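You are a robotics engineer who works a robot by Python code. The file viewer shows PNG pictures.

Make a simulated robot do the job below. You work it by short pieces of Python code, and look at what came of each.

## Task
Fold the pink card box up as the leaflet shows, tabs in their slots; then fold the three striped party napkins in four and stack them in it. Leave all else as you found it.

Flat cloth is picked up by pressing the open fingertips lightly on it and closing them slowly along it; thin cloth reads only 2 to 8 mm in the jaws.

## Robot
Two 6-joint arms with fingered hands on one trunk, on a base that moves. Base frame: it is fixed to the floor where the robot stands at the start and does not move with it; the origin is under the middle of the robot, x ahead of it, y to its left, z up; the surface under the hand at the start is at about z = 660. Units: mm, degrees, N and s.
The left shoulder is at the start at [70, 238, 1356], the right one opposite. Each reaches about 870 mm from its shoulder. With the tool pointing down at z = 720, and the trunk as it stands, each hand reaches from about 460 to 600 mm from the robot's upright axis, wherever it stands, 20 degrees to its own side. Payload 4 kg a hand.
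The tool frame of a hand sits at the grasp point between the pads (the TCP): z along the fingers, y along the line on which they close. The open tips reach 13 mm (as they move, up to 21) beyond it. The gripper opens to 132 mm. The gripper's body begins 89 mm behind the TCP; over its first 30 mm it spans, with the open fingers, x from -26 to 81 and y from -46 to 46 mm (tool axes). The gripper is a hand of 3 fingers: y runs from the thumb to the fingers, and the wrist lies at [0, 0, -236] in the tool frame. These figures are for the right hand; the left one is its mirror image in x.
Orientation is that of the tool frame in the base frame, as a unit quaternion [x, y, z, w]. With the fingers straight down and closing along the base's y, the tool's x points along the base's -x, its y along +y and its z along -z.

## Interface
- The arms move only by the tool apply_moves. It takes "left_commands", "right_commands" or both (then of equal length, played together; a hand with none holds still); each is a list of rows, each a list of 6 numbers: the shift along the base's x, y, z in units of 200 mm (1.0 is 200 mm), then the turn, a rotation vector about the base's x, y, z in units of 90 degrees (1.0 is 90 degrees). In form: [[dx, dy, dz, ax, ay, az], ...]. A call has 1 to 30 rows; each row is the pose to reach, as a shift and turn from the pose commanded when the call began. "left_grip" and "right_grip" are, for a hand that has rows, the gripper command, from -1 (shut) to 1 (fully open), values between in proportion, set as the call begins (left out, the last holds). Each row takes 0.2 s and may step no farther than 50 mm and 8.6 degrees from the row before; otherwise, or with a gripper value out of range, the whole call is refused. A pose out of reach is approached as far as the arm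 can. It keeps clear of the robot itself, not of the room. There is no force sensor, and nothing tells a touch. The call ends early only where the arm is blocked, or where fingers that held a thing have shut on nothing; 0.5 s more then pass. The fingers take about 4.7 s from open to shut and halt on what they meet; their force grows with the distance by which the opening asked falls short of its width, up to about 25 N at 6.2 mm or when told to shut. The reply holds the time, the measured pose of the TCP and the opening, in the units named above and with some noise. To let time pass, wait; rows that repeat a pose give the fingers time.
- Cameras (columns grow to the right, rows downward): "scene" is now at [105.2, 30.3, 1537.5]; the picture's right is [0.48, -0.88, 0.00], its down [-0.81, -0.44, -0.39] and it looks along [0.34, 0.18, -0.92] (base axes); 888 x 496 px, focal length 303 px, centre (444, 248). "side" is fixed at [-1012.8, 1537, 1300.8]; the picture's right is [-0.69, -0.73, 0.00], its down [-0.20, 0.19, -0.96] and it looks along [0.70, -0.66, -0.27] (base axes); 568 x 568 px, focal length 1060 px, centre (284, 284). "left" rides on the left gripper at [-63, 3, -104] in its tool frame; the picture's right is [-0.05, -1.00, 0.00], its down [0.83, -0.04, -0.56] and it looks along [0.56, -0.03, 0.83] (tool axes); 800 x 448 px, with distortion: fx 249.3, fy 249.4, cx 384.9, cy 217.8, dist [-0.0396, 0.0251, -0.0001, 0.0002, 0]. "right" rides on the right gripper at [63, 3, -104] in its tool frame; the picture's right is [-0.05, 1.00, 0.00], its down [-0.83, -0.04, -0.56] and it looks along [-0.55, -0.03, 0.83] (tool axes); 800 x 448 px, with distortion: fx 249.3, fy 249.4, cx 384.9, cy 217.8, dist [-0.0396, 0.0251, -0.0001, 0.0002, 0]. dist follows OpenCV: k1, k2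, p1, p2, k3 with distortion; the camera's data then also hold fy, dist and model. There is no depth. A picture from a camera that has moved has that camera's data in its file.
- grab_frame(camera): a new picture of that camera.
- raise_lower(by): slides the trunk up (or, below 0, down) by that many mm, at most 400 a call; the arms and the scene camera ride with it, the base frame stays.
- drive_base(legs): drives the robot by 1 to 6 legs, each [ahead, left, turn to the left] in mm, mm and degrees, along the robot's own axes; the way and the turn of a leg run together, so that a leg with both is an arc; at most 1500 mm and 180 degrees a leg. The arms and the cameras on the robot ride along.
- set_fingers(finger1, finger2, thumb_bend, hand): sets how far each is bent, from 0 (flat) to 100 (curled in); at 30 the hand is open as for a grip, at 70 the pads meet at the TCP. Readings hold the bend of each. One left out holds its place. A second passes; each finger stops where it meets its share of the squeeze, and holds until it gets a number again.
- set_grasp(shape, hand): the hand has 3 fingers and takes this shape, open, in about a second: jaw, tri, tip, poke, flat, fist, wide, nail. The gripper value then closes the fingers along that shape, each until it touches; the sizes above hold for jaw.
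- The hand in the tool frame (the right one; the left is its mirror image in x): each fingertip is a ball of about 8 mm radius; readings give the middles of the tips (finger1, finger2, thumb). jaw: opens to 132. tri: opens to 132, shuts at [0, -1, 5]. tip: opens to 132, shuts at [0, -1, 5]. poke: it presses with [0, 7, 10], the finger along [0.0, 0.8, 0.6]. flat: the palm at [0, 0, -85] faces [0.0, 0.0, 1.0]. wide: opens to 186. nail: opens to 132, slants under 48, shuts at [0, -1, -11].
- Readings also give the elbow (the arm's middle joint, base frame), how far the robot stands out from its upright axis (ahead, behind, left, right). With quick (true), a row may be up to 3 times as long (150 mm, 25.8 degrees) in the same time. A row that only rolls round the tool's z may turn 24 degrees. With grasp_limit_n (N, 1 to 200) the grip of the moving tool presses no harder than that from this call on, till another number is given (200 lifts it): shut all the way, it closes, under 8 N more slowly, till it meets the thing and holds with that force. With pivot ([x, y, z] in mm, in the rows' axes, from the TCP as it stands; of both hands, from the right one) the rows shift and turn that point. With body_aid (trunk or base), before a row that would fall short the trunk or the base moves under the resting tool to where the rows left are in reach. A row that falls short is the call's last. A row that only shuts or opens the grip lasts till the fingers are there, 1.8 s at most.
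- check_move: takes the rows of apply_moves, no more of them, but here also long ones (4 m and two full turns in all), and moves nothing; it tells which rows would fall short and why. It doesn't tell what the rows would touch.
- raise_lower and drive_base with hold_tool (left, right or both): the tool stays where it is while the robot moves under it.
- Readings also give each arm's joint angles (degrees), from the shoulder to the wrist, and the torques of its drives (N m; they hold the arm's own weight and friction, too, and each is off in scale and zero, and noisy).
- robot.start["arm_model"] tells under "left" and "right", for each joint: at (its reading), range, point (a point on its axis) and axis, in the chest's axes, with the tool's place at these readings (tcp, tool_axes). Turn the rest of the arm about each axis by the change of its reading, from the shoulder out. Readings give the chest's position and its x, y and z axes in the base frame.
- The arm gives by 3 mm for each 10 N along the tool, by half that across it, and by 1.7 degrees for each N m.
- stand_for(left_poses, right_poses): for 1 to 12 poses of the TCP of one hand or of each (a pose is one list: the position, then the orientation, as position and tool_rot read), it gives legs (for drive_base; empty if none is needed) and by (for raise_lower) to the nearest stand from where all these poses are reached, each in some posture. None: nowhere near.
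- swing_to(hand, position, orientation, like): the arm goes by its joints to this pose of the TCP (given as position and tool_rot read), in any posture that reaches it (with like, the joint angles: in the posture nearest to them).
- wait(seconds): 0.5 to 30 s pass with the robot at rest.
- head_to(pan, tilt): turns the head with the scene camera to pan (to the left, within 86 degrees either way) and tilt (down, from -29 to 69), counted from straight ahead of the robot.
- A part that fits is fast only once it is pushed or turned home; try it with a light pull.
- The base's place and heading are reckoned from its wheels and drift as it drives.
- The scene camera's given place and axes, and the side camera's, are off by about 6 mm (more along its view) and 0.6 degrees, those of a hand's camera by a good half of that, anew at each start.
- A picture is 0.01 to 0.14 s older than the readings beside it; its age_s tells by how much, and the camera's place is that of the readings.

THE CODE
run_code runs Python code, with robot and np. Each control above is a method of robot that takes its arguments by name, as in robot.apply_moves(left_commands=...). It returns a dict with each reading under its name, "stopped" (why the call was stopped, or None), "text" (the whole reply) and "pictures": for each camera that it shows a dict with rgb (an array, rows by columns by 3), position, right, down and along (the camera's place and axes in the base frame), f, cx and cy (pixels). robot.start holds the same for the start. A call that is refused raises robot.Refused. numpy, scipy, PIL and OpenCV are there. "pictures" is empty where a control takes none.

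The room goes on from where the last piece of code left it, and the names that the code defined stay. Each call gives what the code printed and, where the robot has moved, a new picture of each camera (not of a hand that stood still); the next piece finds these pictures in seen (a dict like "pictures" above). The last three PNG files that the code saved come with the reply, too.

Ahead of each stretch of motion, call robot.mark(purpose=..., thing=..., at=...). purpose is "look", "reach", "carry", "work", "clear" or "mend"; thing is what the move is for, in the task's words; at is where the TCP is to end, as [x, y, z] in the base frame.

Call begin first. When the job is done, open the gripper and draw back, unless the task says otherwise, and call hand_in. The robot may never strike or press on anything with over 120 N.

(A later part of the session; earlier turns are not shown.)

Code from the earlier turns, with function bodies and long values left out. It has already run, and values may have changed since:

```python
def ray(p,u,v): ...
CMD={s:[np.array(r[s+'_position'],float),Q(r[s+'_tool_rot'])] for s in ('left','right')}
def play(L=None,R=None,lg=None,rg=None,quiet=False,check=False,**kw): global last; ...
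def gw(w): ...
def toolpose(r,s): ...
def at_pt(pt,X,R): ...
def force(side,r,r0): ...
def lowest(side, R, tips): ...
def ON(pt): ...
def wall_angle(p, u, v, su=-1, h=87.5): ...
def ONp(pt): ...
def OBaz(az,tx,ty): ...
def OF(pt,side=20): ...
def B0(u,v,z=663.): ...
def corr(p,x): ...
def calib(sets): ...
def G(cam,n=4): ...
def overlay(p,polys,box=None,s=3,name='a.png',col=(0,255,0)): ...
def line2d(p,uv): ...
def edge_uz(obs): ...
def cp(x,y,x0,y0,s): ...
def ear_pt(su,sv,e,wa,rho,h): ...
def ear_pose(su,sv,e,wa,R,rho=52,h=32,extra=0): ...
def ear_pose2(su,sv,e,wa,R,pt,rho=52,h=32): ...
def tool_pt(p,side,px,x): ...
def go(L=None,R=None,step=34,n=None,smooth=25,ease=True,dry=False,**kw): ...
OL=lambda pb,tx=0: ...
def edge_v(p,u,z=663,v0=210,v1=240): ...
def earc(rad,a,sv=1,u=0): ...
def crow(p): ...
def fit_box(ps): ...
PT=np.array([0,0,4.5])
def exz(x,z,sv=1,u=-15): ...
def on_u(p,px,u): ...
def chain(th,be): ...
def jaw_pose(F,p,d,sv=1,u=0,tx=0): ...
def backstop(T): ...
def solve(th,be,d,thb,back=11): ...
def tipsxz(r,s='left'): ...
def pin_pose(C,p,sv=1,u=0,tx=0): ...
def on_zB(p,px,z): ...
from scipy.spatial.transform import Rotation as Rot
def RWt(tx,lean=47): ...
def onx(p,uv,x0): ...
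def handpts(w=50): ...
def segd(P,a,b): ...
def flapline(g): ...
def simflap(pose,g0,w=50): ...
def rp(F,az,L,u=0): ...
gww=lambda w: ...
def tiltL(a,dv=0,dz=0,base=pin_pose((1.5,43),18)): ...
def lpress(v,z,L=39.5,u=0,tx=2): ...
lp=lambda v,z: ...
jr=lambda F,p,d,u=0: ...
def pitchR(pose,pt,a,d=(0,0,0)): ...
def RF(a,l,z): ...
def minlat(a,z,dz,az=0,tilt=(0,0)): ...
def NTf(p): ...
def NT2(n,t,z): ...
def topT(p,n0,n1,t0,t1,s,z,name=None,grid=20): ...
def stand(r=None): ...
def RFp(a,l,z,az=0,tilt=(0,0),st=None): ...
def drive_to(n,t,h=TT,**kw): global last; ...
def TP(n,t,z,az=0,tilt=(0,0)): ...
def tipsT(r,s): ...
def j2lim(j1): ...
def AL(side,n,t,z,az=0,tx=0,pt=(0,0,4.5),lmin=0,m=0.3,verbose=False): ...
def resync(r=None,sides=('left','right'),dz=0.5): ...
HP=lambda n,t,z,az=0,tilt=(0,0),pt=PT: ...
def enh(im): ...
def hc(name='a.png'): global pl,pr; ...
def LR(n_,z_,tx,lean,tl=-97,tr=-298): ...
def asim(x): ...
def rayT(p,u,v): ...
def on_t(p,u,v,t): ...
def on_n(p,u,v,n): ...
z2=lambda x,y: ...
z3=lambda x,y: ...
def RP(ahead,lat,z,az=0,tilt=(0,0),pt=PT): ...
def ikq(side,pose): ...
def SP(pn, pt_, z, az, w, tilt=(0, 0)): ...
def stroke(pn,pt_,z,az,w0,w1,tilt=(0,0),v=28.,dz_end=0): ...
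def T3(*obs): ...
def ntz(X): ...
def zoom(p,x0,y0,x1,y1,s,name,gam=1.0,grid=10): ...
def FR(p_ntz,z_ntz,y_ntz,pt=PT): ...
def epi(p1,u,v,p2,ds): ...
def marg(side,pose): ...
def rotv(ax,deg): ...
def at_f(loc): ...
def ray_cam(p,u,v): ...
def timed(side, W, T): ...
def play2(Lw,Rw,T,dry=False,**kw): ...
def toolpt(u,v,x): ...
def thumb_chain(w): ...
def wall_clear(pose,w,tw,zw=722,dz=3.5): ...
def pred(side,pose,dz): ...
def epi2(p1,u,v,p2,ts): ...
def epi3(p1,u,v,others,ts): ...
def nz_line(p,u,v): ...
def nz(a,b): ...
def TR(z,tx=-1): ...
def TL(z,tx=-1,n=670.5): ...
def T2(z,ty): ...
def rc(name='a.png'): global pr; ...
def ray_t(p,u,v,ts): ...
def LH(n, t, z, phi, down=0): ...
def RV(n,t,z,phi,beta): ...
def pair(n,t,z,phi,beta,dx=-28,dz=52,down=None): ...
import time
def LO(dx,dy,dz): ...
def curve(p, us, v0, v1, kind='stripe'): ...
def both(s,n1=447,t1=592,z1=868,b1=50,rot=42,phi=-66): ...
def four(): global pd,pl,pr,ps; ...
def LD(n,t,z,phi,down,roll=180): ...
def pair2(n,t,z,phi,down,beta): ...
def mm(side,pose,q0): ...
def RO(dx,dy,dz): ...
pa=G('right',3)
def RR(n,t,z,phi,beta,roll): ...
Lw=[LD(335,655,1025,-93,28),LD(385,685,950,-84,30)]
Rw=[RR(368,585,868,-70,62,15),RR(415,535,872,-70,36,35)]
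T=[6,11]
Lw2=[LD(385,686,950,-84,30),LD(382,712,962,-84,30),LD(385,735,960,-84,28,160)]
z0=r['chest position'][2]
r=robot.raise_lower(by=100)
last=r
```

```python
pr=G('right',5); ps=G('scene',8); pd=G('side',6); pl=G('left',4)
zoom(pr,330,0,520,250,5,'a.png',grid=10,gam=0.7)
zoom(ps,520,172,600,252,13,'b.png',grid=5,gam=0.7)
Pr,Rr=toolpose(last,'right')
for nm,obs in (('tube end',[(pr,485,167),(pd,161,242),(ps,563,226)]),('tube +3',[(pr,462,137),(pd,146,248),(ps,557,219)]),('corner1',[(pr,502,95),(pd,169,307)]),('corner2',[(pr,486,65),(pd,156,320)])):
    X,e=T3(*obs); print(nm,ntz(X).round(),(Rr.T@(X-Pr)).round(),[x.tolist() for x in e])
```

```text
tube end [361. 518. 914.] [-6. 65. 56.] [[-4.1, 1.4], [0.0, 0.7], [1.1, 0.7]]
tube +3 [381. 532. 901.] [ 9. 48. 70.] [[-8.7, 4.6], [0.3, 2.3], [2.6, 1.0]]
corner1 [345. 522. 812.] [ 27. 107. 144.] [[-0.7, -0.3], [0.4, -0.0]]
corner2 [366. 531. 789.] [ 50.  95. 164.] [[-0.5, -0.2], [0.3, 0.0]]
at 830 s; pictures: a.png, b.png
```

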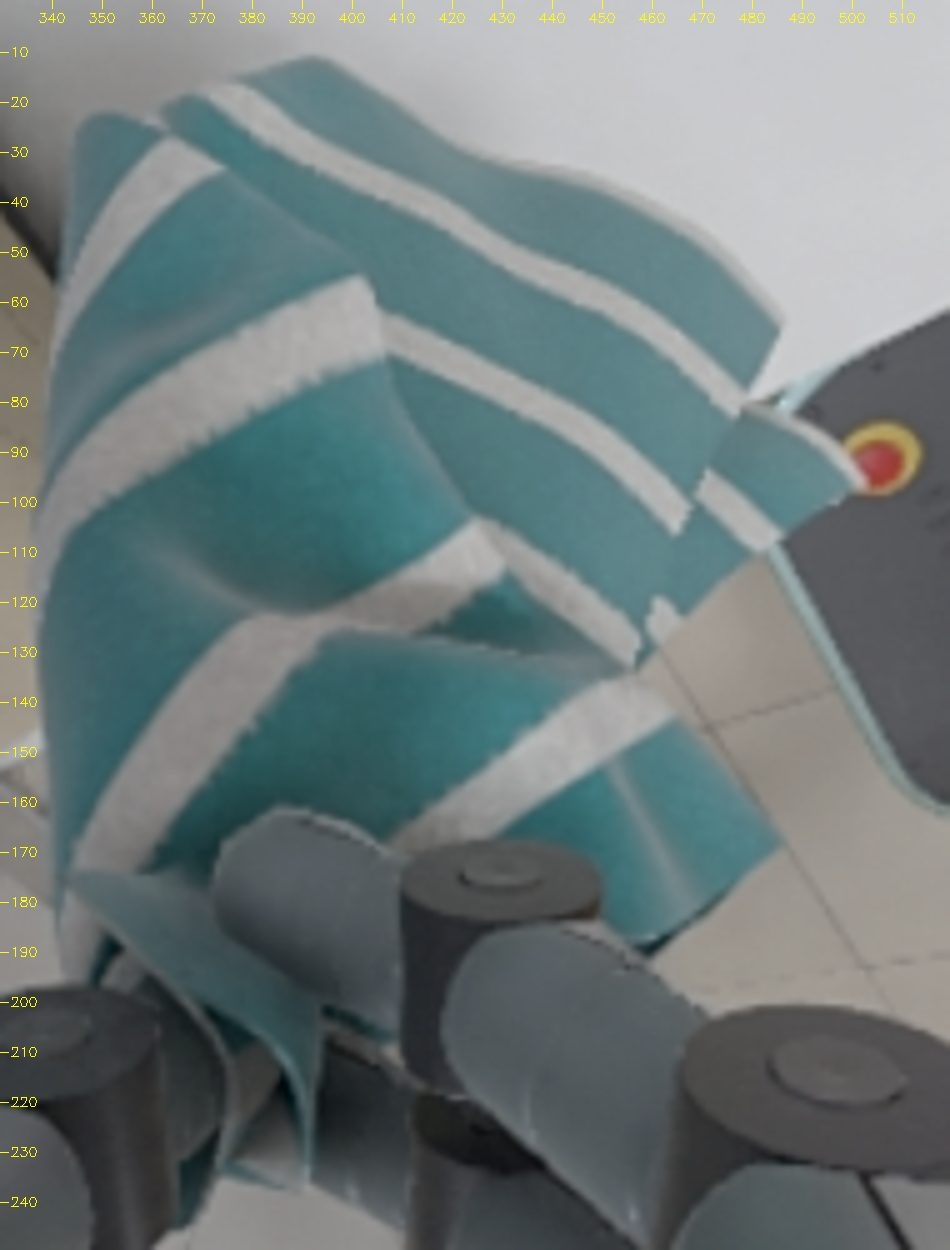

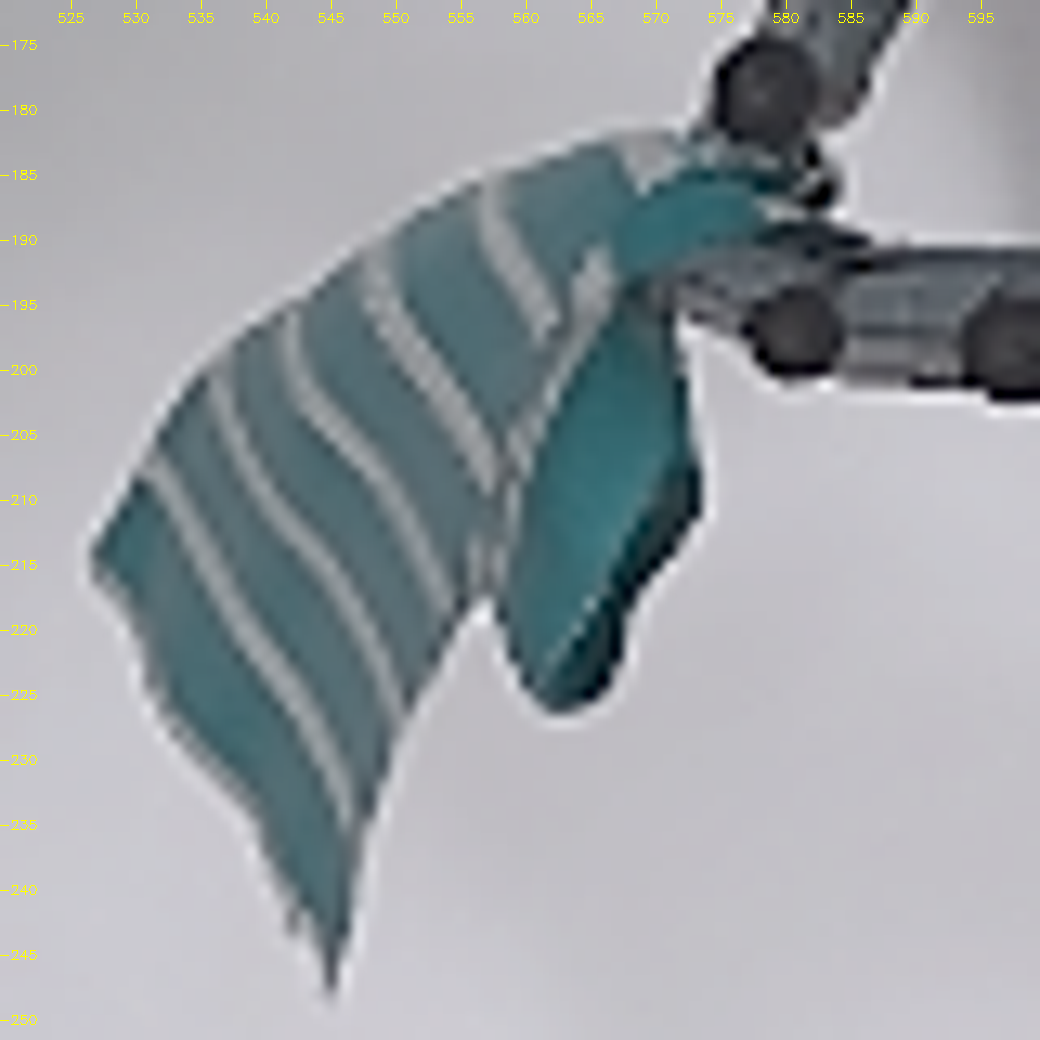

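```python
Rw=[HP(425,510,962,-45,(-2,-24)),HP(432,485,955,40,(-5,-16)),HP(436,472,952,118,(-5,-13))]
Lw=[LD(395,720,1020,-84,28,105),LD(410,680,965,-84,28,50),LH(420,630,925,-84,28)]
T=[10,20,30]
for a,b in list(zip(timed('left',Lw,T),timed('right',Rw,T)))[2::3]: print(marg('left',a),marg('right',b),round(np.linalg.norm(a[0]-b[0])))
play2(Lw,Rw,T,dry=True)
```

```text
(0.0, 30.4, [22.0, 21.0, 0.0, 89.0, 82.0, -95.0, -123.0]) (0.0, 6.8, [39.0, -8.0, 0.0, 67.0, 25.0, -111.0, 114.0]) 228
(0.0, 29.1, [22.0, 19.0, 0.0, 87.0, 81.0, -95.0, -108.0]) (0.0, 4.8, [37.0, -9.0, 0.0, 72.0, 20.0, -111.0, 89.0]) 228
(0.0, 27.5, [22.0, 18.0, 0.0, 85.0, 79.0, -94.0, -93.0]) (0.0, 3.0, [33.0, -10.0, 0.0, 78.0, 16.0, -108.0, 64.0]) 226
(0.0, 25.8, [22.0, 16.0, 0.0, 83.0, 77.0, -94.0, -79.0]) (0.0, 2.7, [32.0, -10.0, 0.0, 80.0, 14.0, -108.0, 38.0]) 222
(0.0, 23.5, [22.0, 14.0, 0.0, 80.0, 75.0, -93.0, -65.0]) (0.0, 2.5, [32.0, -10.0, 0.0, 79.0, 11.0, -108.0, 11.0]) 216
(0.0, 21.1, [22.0, 11.0, 0.0, 77.0, 72.0, -92.0, -51.0]) (0.0, 1.8, [32.0, -11.0, 0.0, 81.0, 8.0, -107.0, -15.0]) 207
(0.0, 18.9, [23.0, 9.0, 0.0, 74.0, 70.0, -90.0, -37.0]) (0.0, 1.4, [31.0, -11.0, 0.0, 82.0, 6.0, -107.0, -40.0]) 199
(0.0, 16.9, [24.0, 7.0, 0.0, 71.0, 68.0, -89.0, -24.0]) (0.0, 1.8, [31.0, -11.0, 0.0, 81.0, 6.0, -107.0, -64.0]) 189
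(0.0, 14.9, [24.0, 5.0, 0.0, 68.0, 66.0, -87.0, -11.0]) (0.0, 1.9, [32.0, -10.0, 0.0, 81.0, 5.0, -107.0, -88.0]) 178
(0.0, 13.0, [25.0, 3.0, 0.0, 66.0, 64.0, -86.0, 2.0]) (0.0, 1.7, [31.0, -11.0, 0.0, 81.0, 4.0, -107.0, -112.0]) 166
Traceback (most recent call last):
  File "code399", line 5, in <module>
    play2(Lw,Rw,T,dry=True)
    ~~~~~^^^^^^^^^^^^^^^^^^
  File "code228", line 18, in play2
    if 'short' in t: raise RuntimeError('not moved: '+t.split('\n')[0])
                     ^^^^^^^^^^^^^^^^^^^^^^^^^^^^^^^^^^^^^^^^^^^^^^^^^^
RuntimeError: not moved: right hand would fall short: row 22, 23, 24, 25, 26, 27, 28, 29, 30 (row 22: joint 6 at its end (1 is at the shoulder); short by 1.0 mm and 141.0 degrees; another posture of the arm reaches the last pose; with body_aid the robot looks for a place from which the rows are in reach)
at 830 s; pictures: scene, side
```

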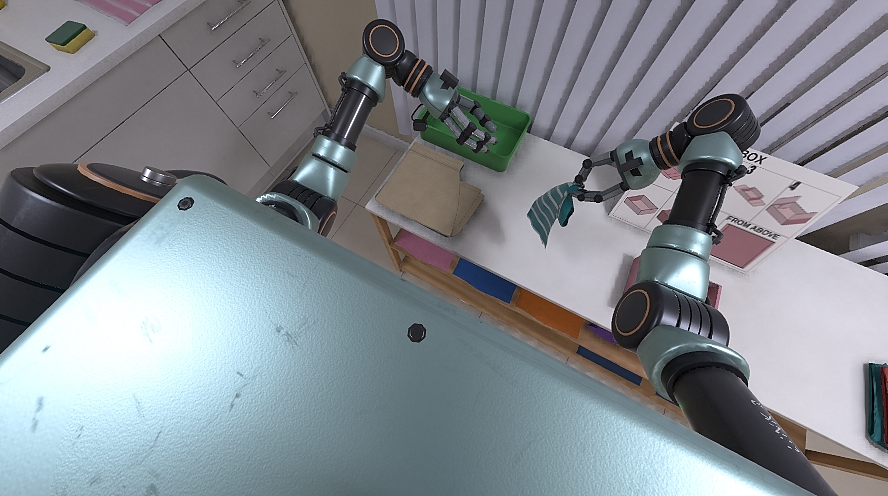

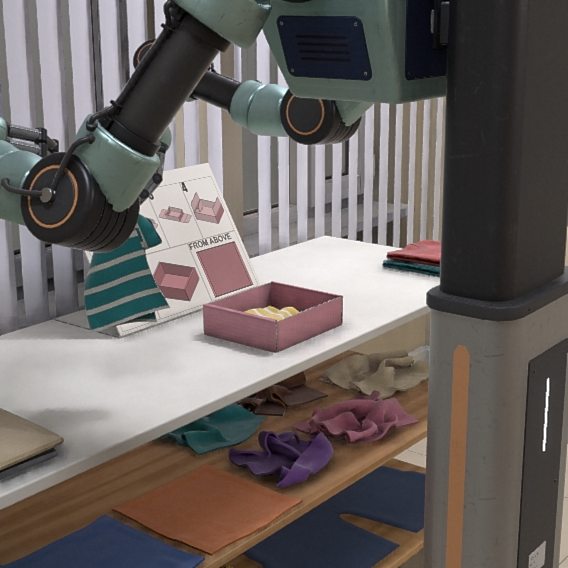

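```python
Rw=[HP(425,510,962,-45,(-2,-24)),HP(432,485,955,35,(-5,-17))]
Lw=[LD(398,710,1010,-84,28,80),LH(415,660,945,-84,28)]
T=[10,21]
play2(Lw,Rw,T,dry=True)
robot.mark(purpose='mend',thing='teal striped napkin: turn its short edge to the left hand',at=Rw[-1][0].round().tolist())
r=play2(Lw,Rw,T,quiet=True)
time.sleep(1.5)
four()
```

```text
in reach
at 848 s; pictures: scene, right, left, side, a.png, b.png, c.png
```

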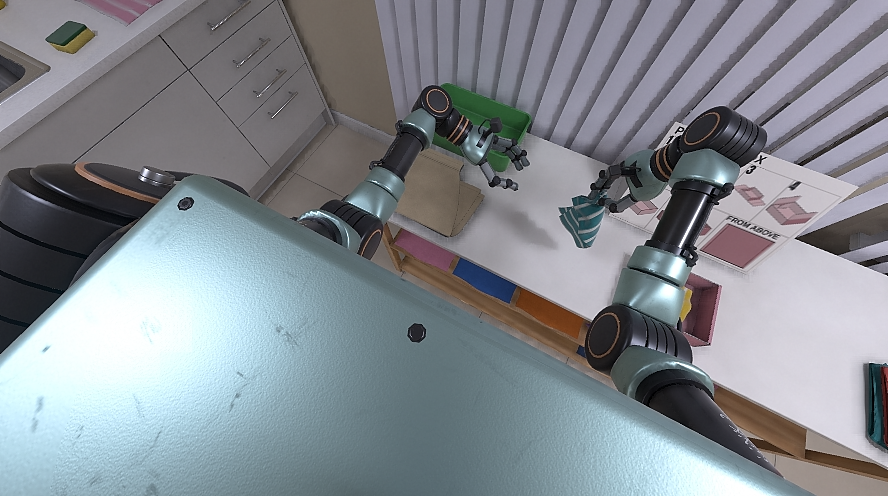

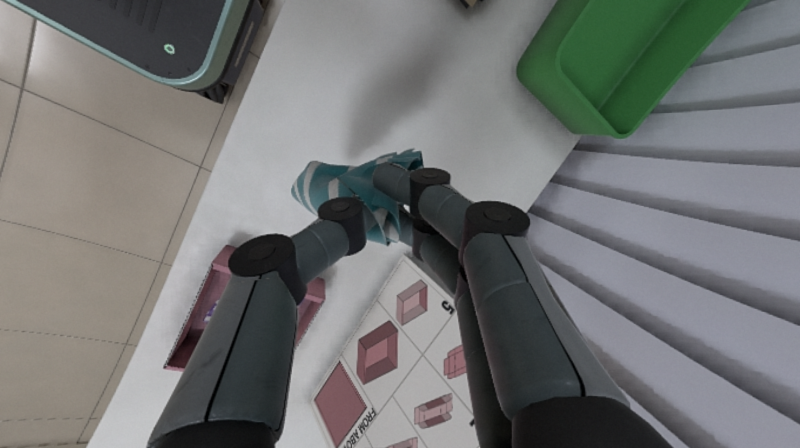

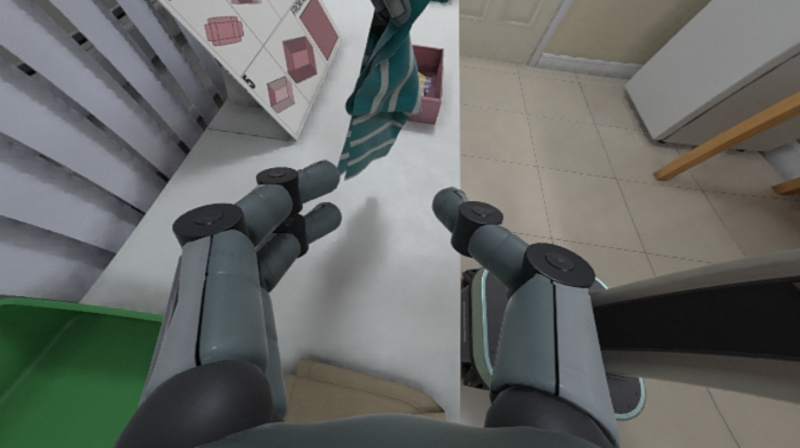

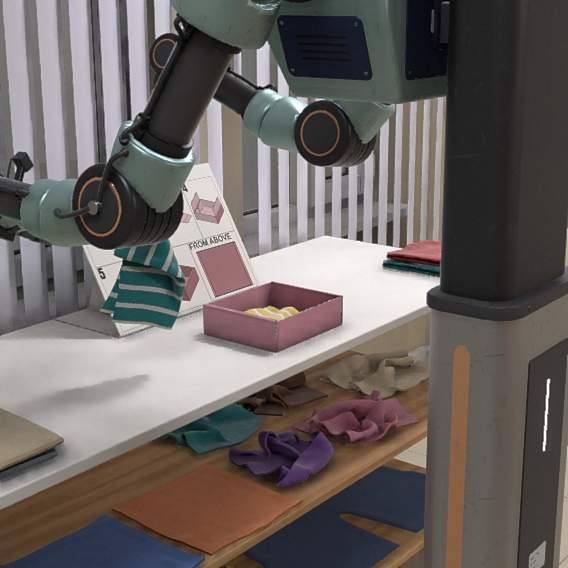

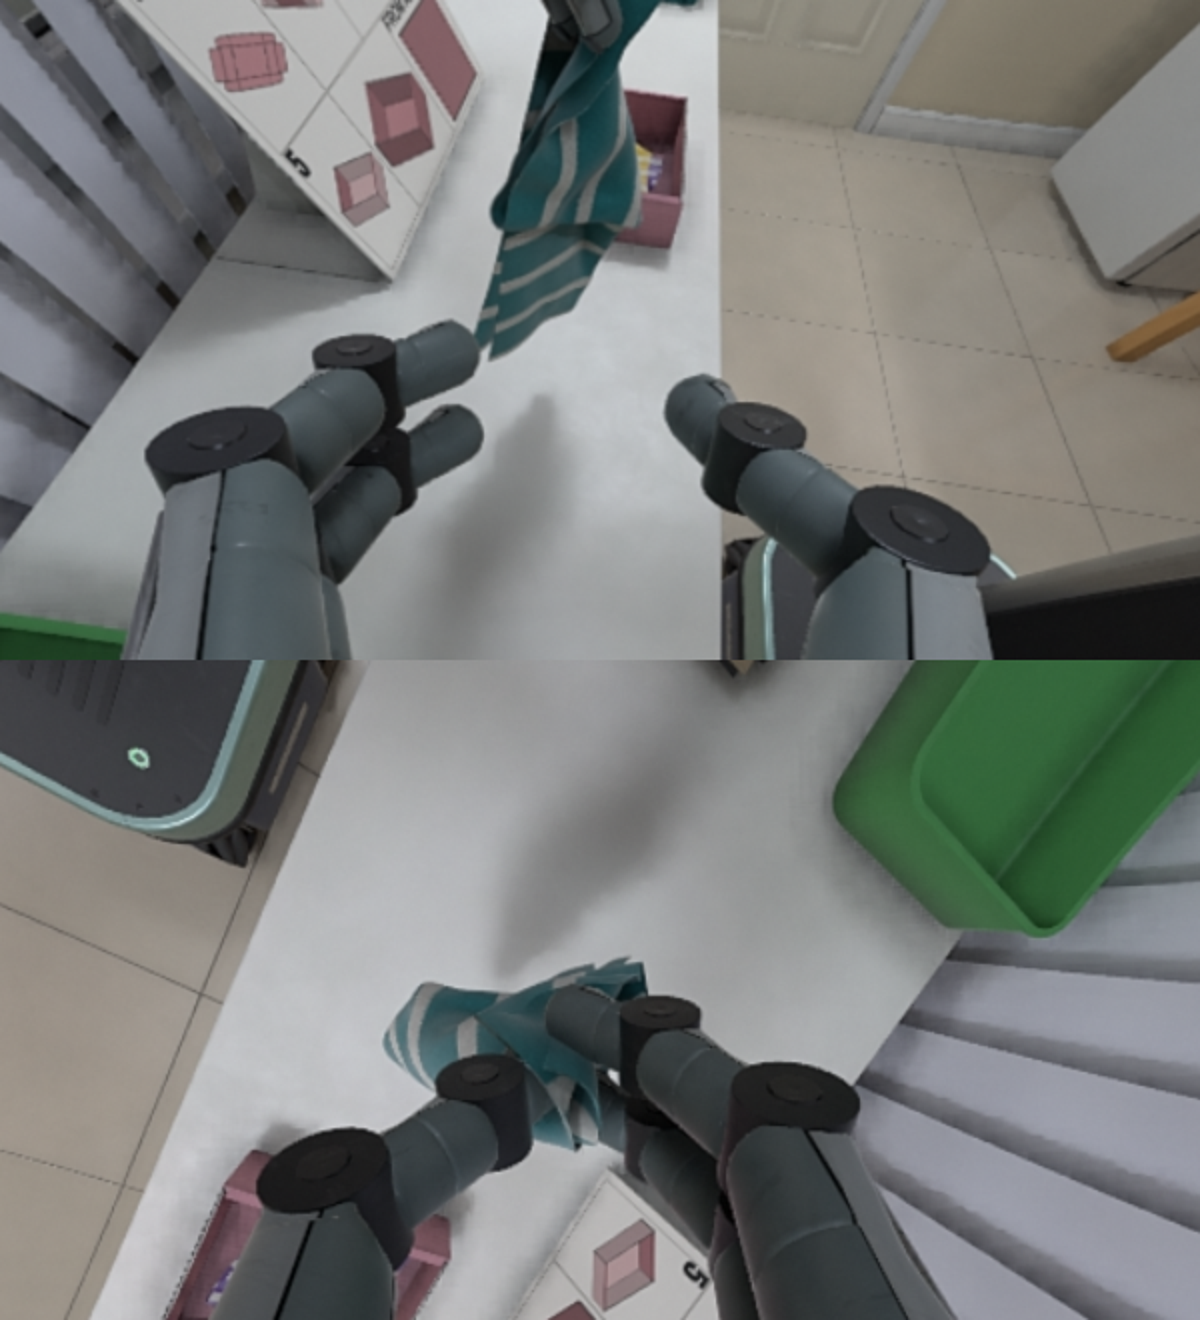

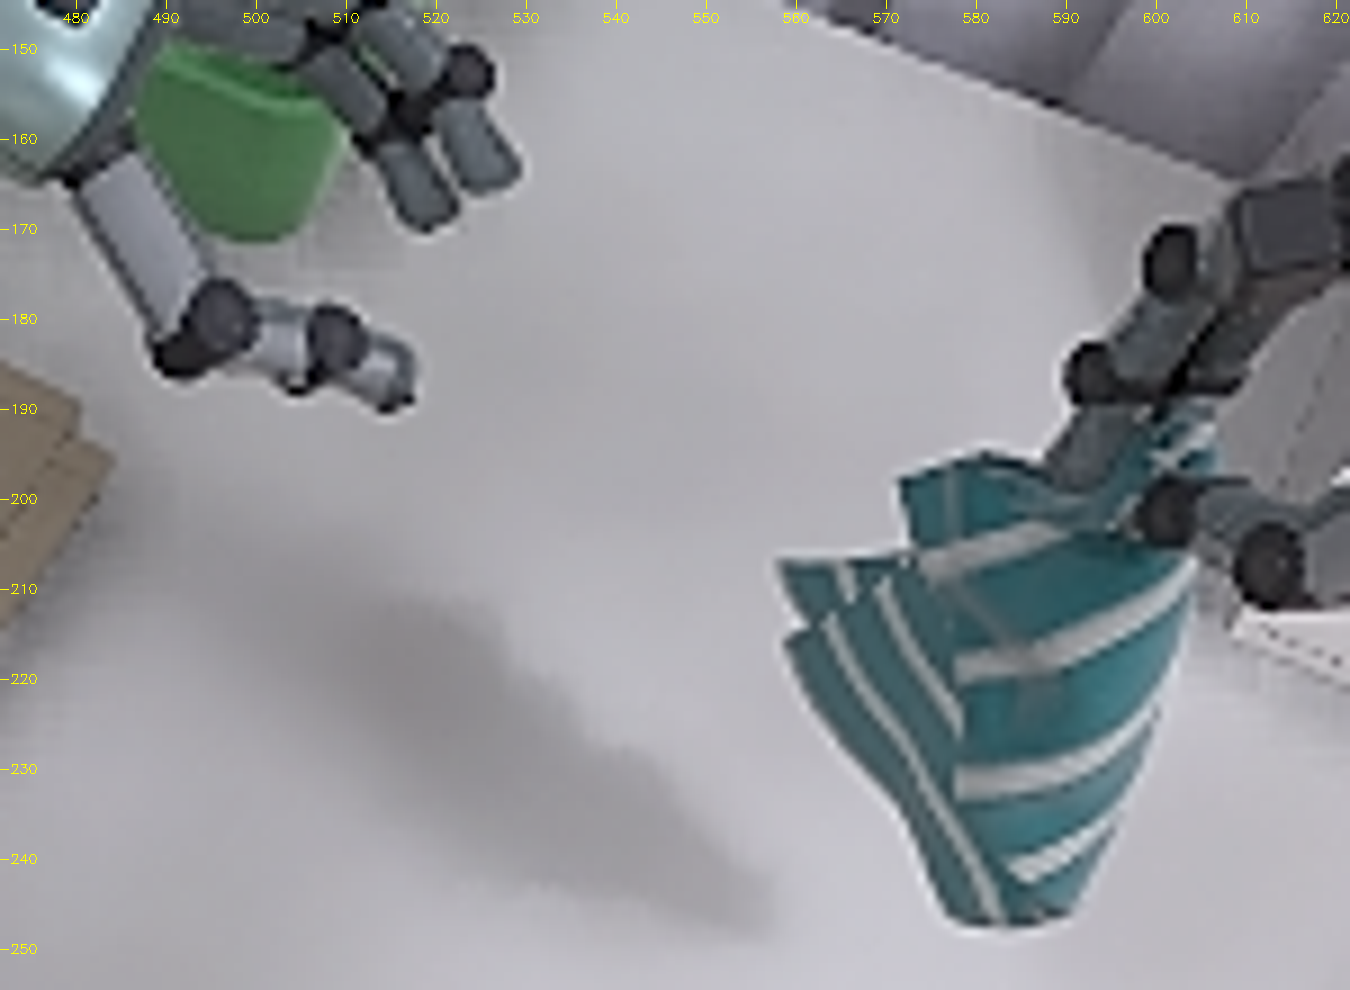

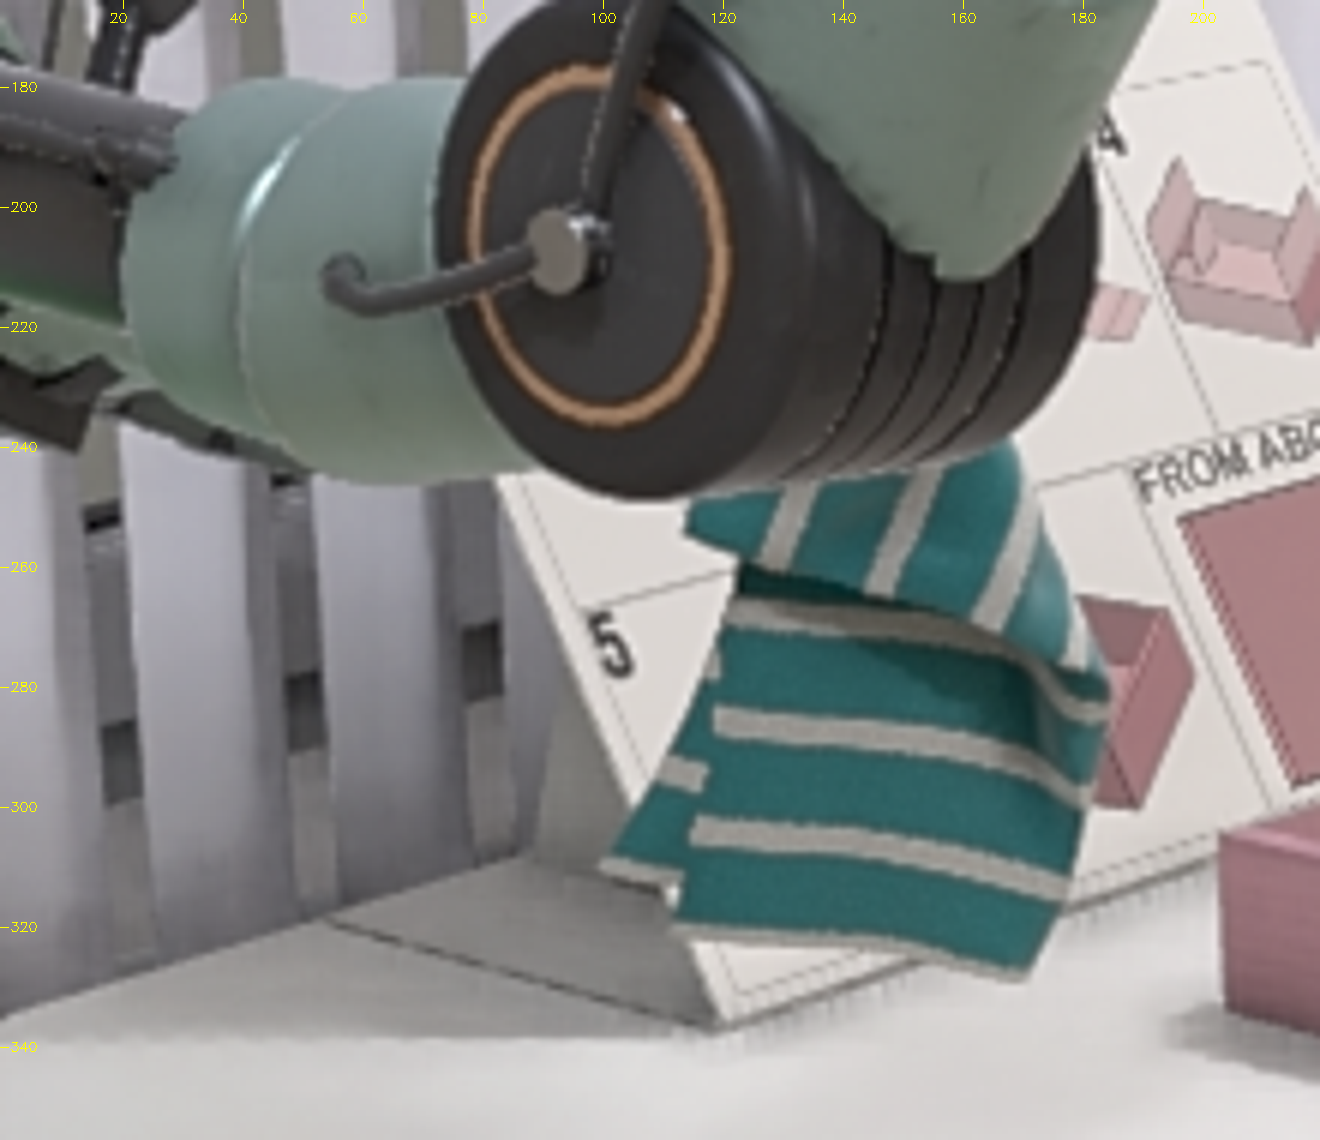

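```python
pl=G('left',6); ps=G('scene',8); pd=G('side',6)
zoom(pl,325,0,435,185,6,'a.png',grid=10,gam=0.6)
zoom(ps,552,180,612,252,14,'b.png',grid=5,gam=0.7)
Q={}
for nm,obs in (('tube end',[(pl,349,111),(pd,114,253),(ps,571.7,198)]),('+3',[(pl,372,112),(pd,129,260),(ps,574.5,208)]),('+2',[(pl,390,111),(pd,146,264),(ps,578,219)]),('+1',[(pl,412,111),(pd,164,270),(ps,578,231.5)]),('c1',[(pd,100,309),(ps,558,207)]),('c2',[(pd,111.5,321),(ps,558.5,215.5)])):
    X,e=T3(*obs); Q[nm]=ntz(X); print(nm,ntz(X).round(),[x.tolist() for x in e])
print(tipsT(last,'right'))
```

```text
tube end [466. 523. 883.] [[0.8, 0.9], [-0.8, -0.3], [0.4, 0.3]]
+3 [448. 507. 872.] [[-1.2, 0.8], [-0.2, -1.1], [-0.2, 0.9]]
+2 [430. 487. 862.] [[-0.4, -0.4], [-0.6, -0.3], [-0.2, 0.7]]
+1 [404. 473. 854.] [[0.4, 1.0], [-0.9, -0.5], [0.5, 0.5]]
c1 [494. 535. 785.] [[-0.9, -0.4], [0.1, 0.6]]
c2 [484. 521. 763.] [[-1.3, -0.5], [0.1, 0.8]]
Traceback (most recent call last):
  File "code401", line 7, in <module>
    print(tipsT(last,'right'))
          ~~~~~^^^^^^^^^^^^^^
  File "code164", line 3, in tipsT
    P,R=toolpose(r,s); return [np.round(np.r_[NTf(P+R@t),(P+R@t)[2]],1).tolist() for t in r[s+'_fingertips']]
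        ~~~~~~~~^^^^^
  File "code15", line 2, in toolpose
    def toolpose(r,s): return np.array(r[s+'_position']),Q(r[s+'_tool_rot'])
                                                         ~^^^^^^^^^^^^^^^^^^
TypeError: 'dict' object is not callable
at 867 s; pictures: a.png, b.png
```

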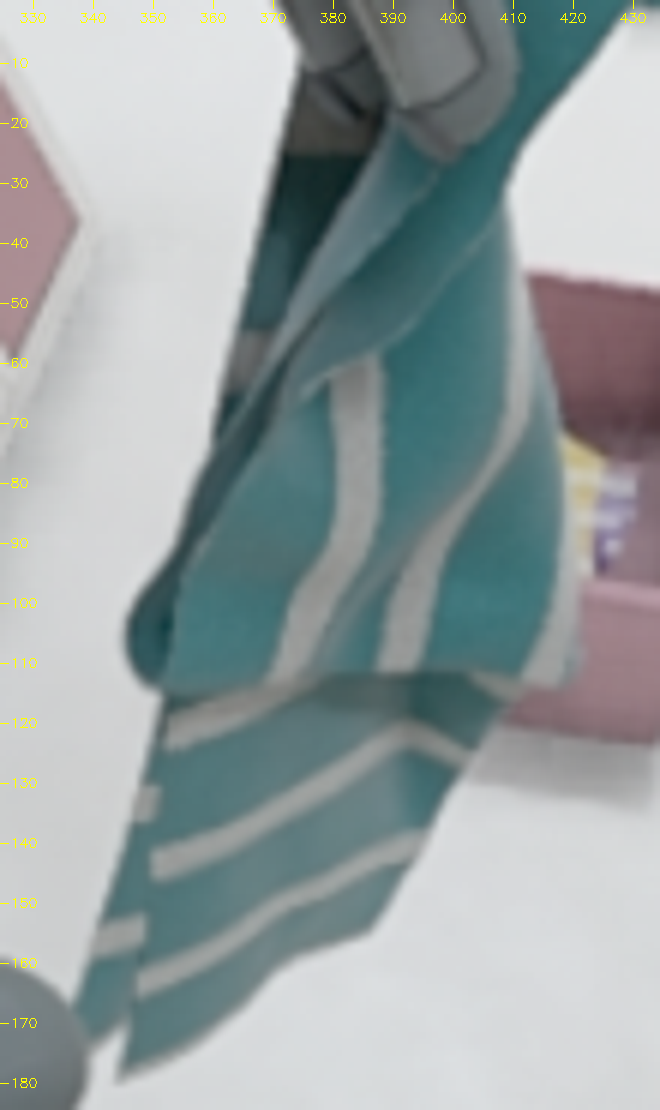

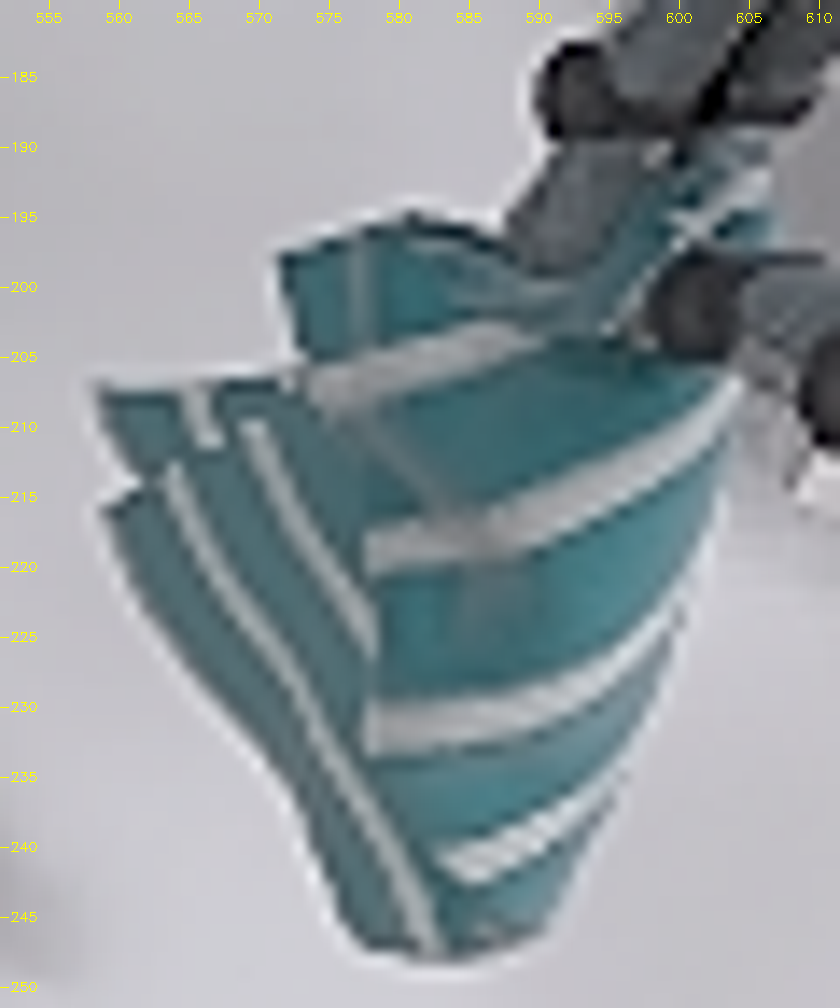

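```python
Q=lambda q: Rot.from_quat(q).as_matrix()
print(tipsT(last,'right'))
Rw=[HP(422,490,955,87,(-5,-19))]
Lw=[LH(408,600,922,-83,23)]
print(marg('right',Rw[0]),marg('left',Lw[0]),marg('left',LH(417,520,893,-83,23)))
play2(Lw,Rw,[9],dry=True)
robot.mark(purpose='mend',thing='teal striped napkin: take the end of its folded edge with the left hand',at=Lw[-1][0].round().tolist())
r=play2(Lw,Rw,[9],lg=gw(34),quiet=True)
time.sleep(2)
pl=G('left',4); ps=G('scene',6); pd=G('side',4); pr=G('right',3)
zoom(pl,290,0,480,250,5,'a.png',grid=10,gam=0.6)
zoom(ps,530,170,620,260,12,'b.png',grid=5,gam=0.7)
zoom(pr,270,100,500,290,5,'c.png',grid=10,gam=0.7);
```

```text
[[428.3, 495.7, 959.5], [443.8, 479.0, 956.3], [426.6, 481.2, 957.9]]
(0.0, 1.1, [29.0, -10.0, 0.0, 85.0, 10.0, -107.0, -79.0]) (0.0, 10.0, [21.0, 0.0, 0.0, 66.0, 67.0, -83.0, 1.0]) (0.0, 2.1, [26.0, -9.0, 0.0, 54.0, 61.0, -75.0, -5.0])
in reach
at 887 s; pictures: scene, right, left, side, a.png, b.png, c.png
```

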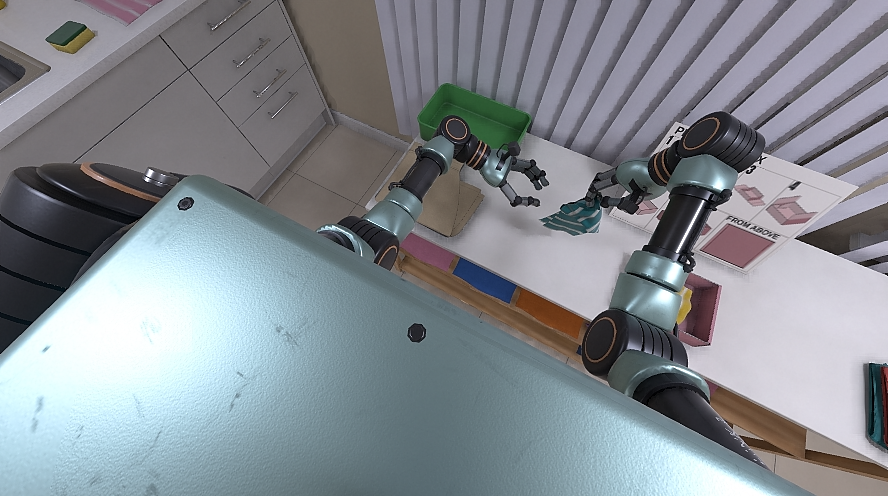

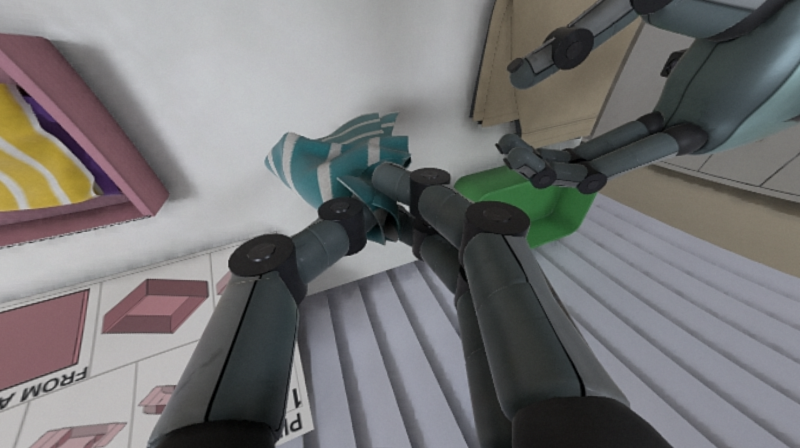

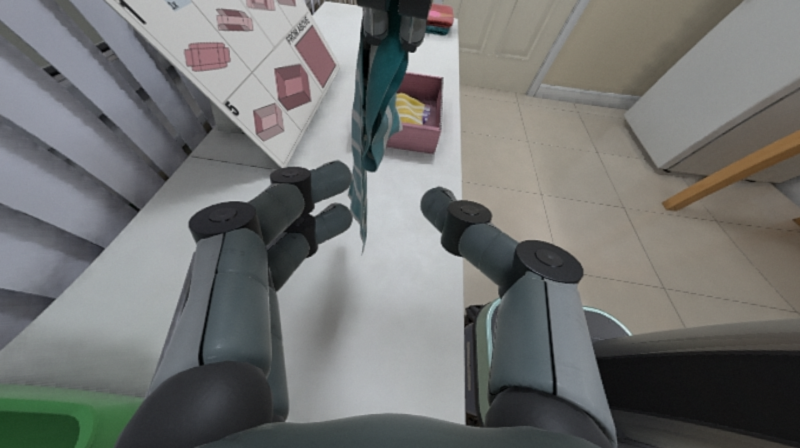

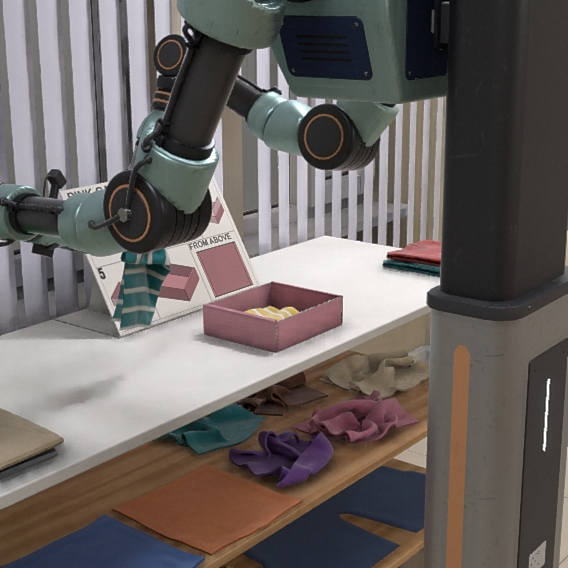

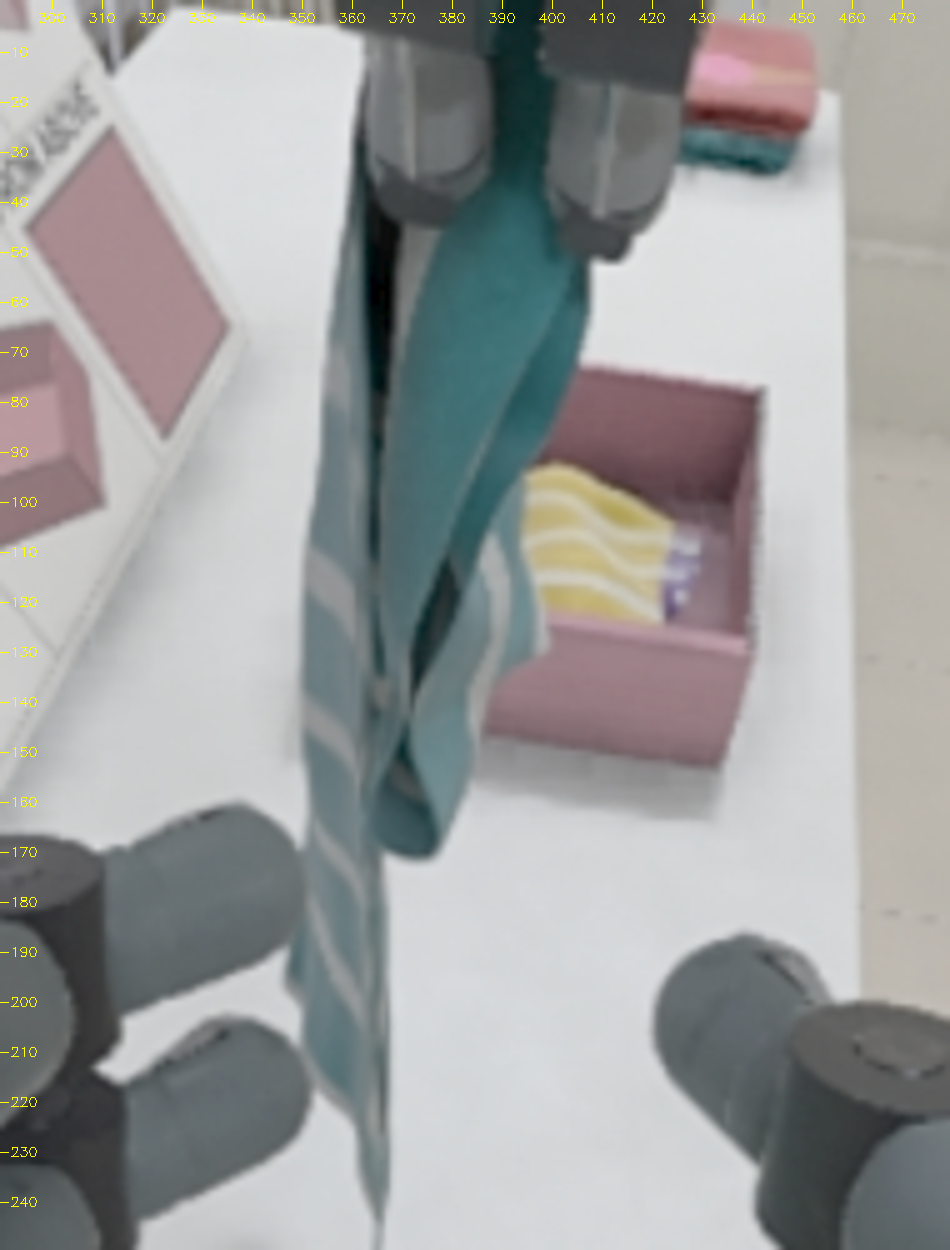

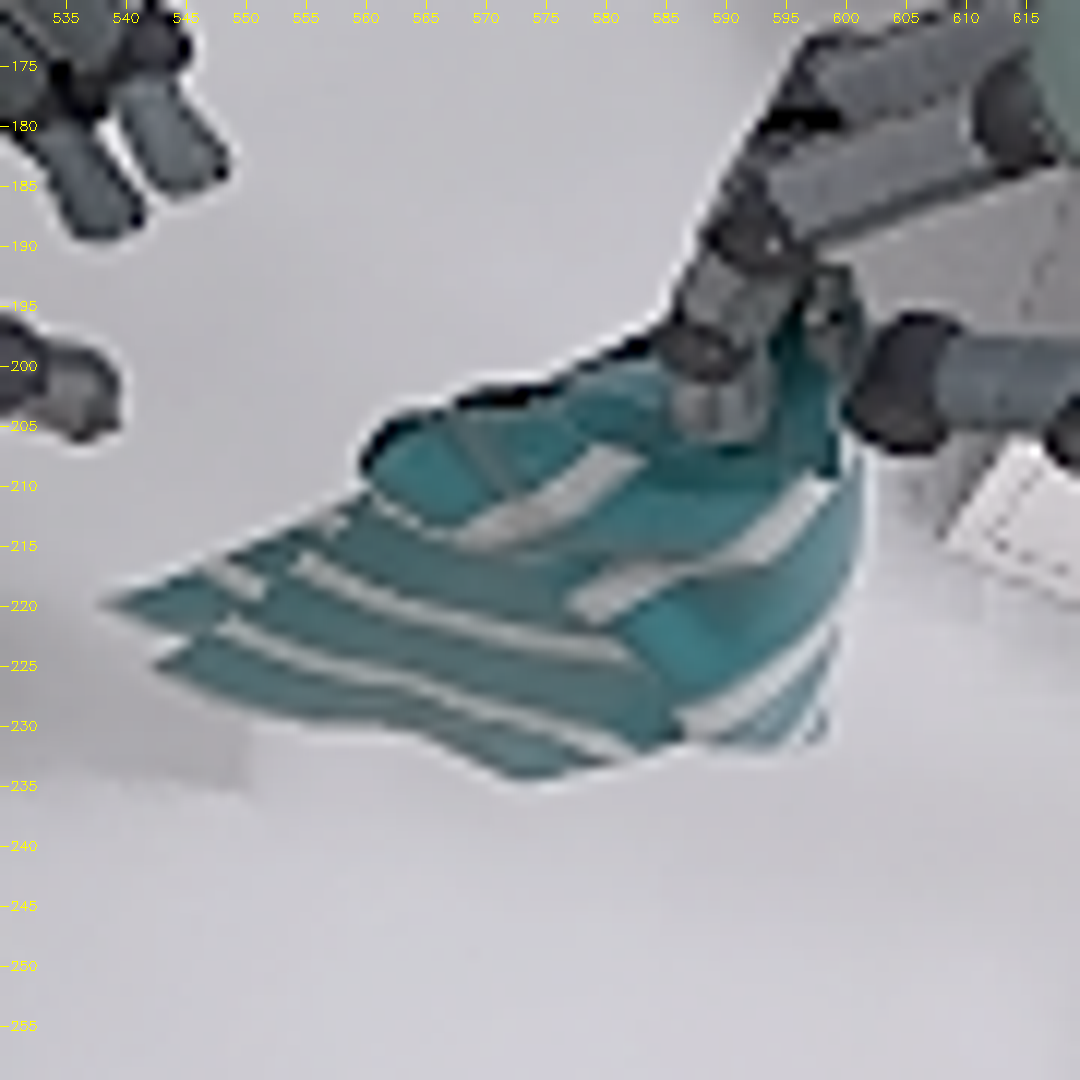

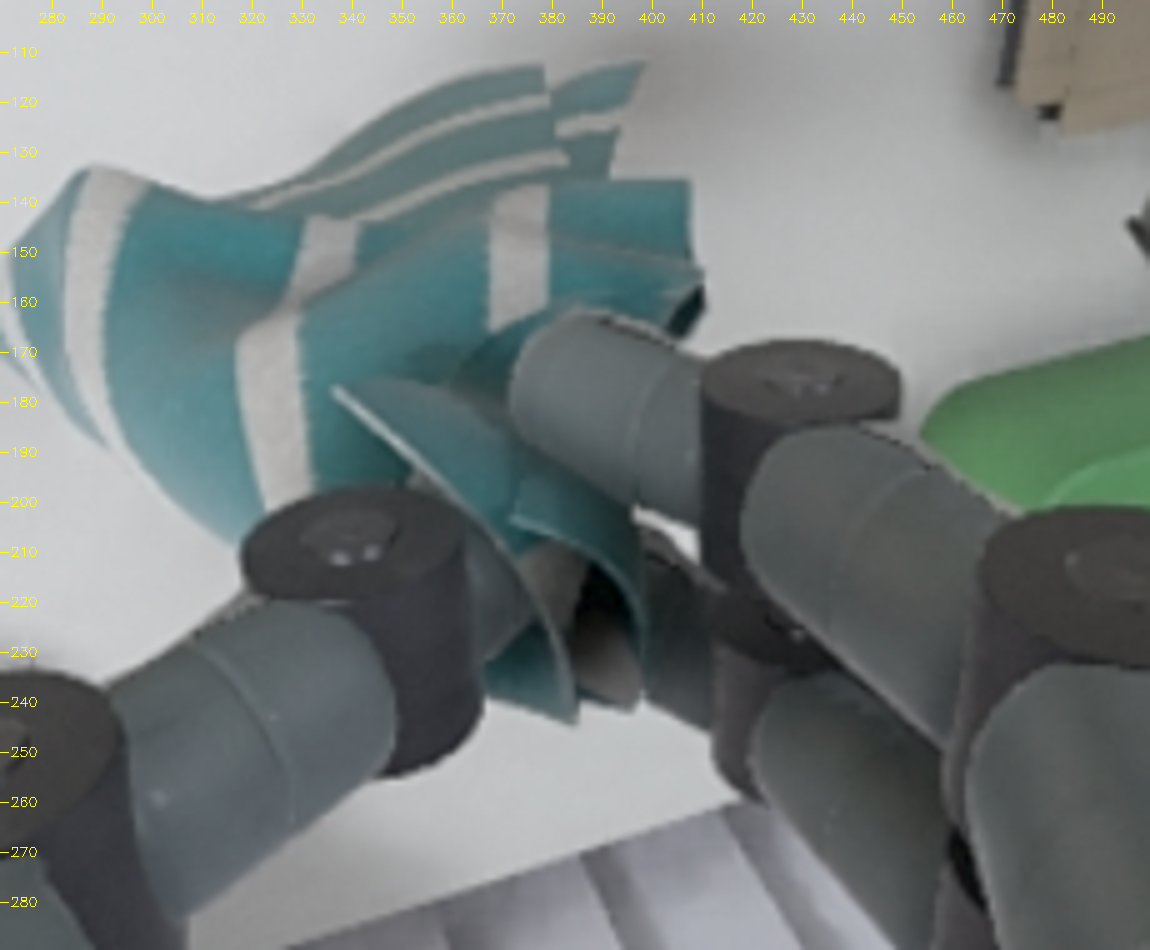

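```python
Pl,Rl=toolpose(last,'left')
for nm,obs in (('tube end',[(pl,371,170),(ps,559.8,208.5),(pr,408,137)]),('neck',[(pl,372,141),(pr,410,155),(ps,567,204)]),('+3 tube',[(pr,373,138),(ps,568.5,214.5)]),
               ('c1',[(pl,366,252),(ps,538,220),(pr,398,112)]),('c1 -3',[(ps,547,216.5),(pr,394,124)]),('c2',[(ps,542.5,225),(pr,378,113)]),('c2 -3',[(ps,548,221),(pr,380,120)]),('c2 -2',[(ps,554,216),(pr,383,131)])):
    X,e=T3(*obs); print(nm,ntz(X).round(),(Rl.T@(X-Pl)).round(),[x.tolist() for x in e])
Pr,Rr=toolpose(last,'right')
for t in last['right_fingertips']: print((Rl.T@(Pr+Rr@t-Pl)).round())
d=ray(pr,384,244); print([(Rl.T@(pr['position']+s*d-Pl)).round().tolist() for s in (115,125,135,145)])
d=ray(pl,362,30); print([(Rl.T@(pl['position']+s*d-Pl)).round().tolist() for s in (180,195,210)])
```

```text
tube end [426. 539. 878.] [15. 10. 78.] [[1.1, 0.7], [0.1, 0.5], [1.1, 2.4]]
neck [429. 530. 901.] [-9. 11. 78.] [[-1.5, -0.9], [1.4, 0.2], [-0.1, 0.7]]
+3 tube [423. 512. 872.] [ 11.   3. 104.] [[2.5, 2.3], [0.2, 1.0]]
c1 [427. 567. 789.] [108.  16.  87.] [[-1.7, 0.5], [0.8, 0.7], [1.7, -1.0]]
c1 -3 [435. 553. 810.] [83. 21. 93.] [[0.1, 0.6], [1.1, 1.1]]
c2 [433. 550. 765.] [124.  19. 113.] [[0.1, 0.6], [1.2, 1.0]]
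c2 -3 [433. 544. 794.] [ 95.  18. 108.] [[0.2, 0.8], [1.6, 1.4]]
c2 -2 [436. 537. 821.] [ 67.  21. 103.] [[0.1, 1.0], [1.9, 1.8]]
[-73. -11.  87.]
[-77.  12.  88.]
[-78.  -3.  98.]
[[-98.0, 8.0, 93.0], [-91.0, 15.0, 95.0], [-85.0, 22.0, 97.0], [-78.0, 29.0, 98.0]]
[[-73.0, 18.0, 76.0], [-74.0, 19.0, 91.0], [-75.0, 20.0, 106.0]]
at 887 s; pictures: none, as the robot has not moved
```

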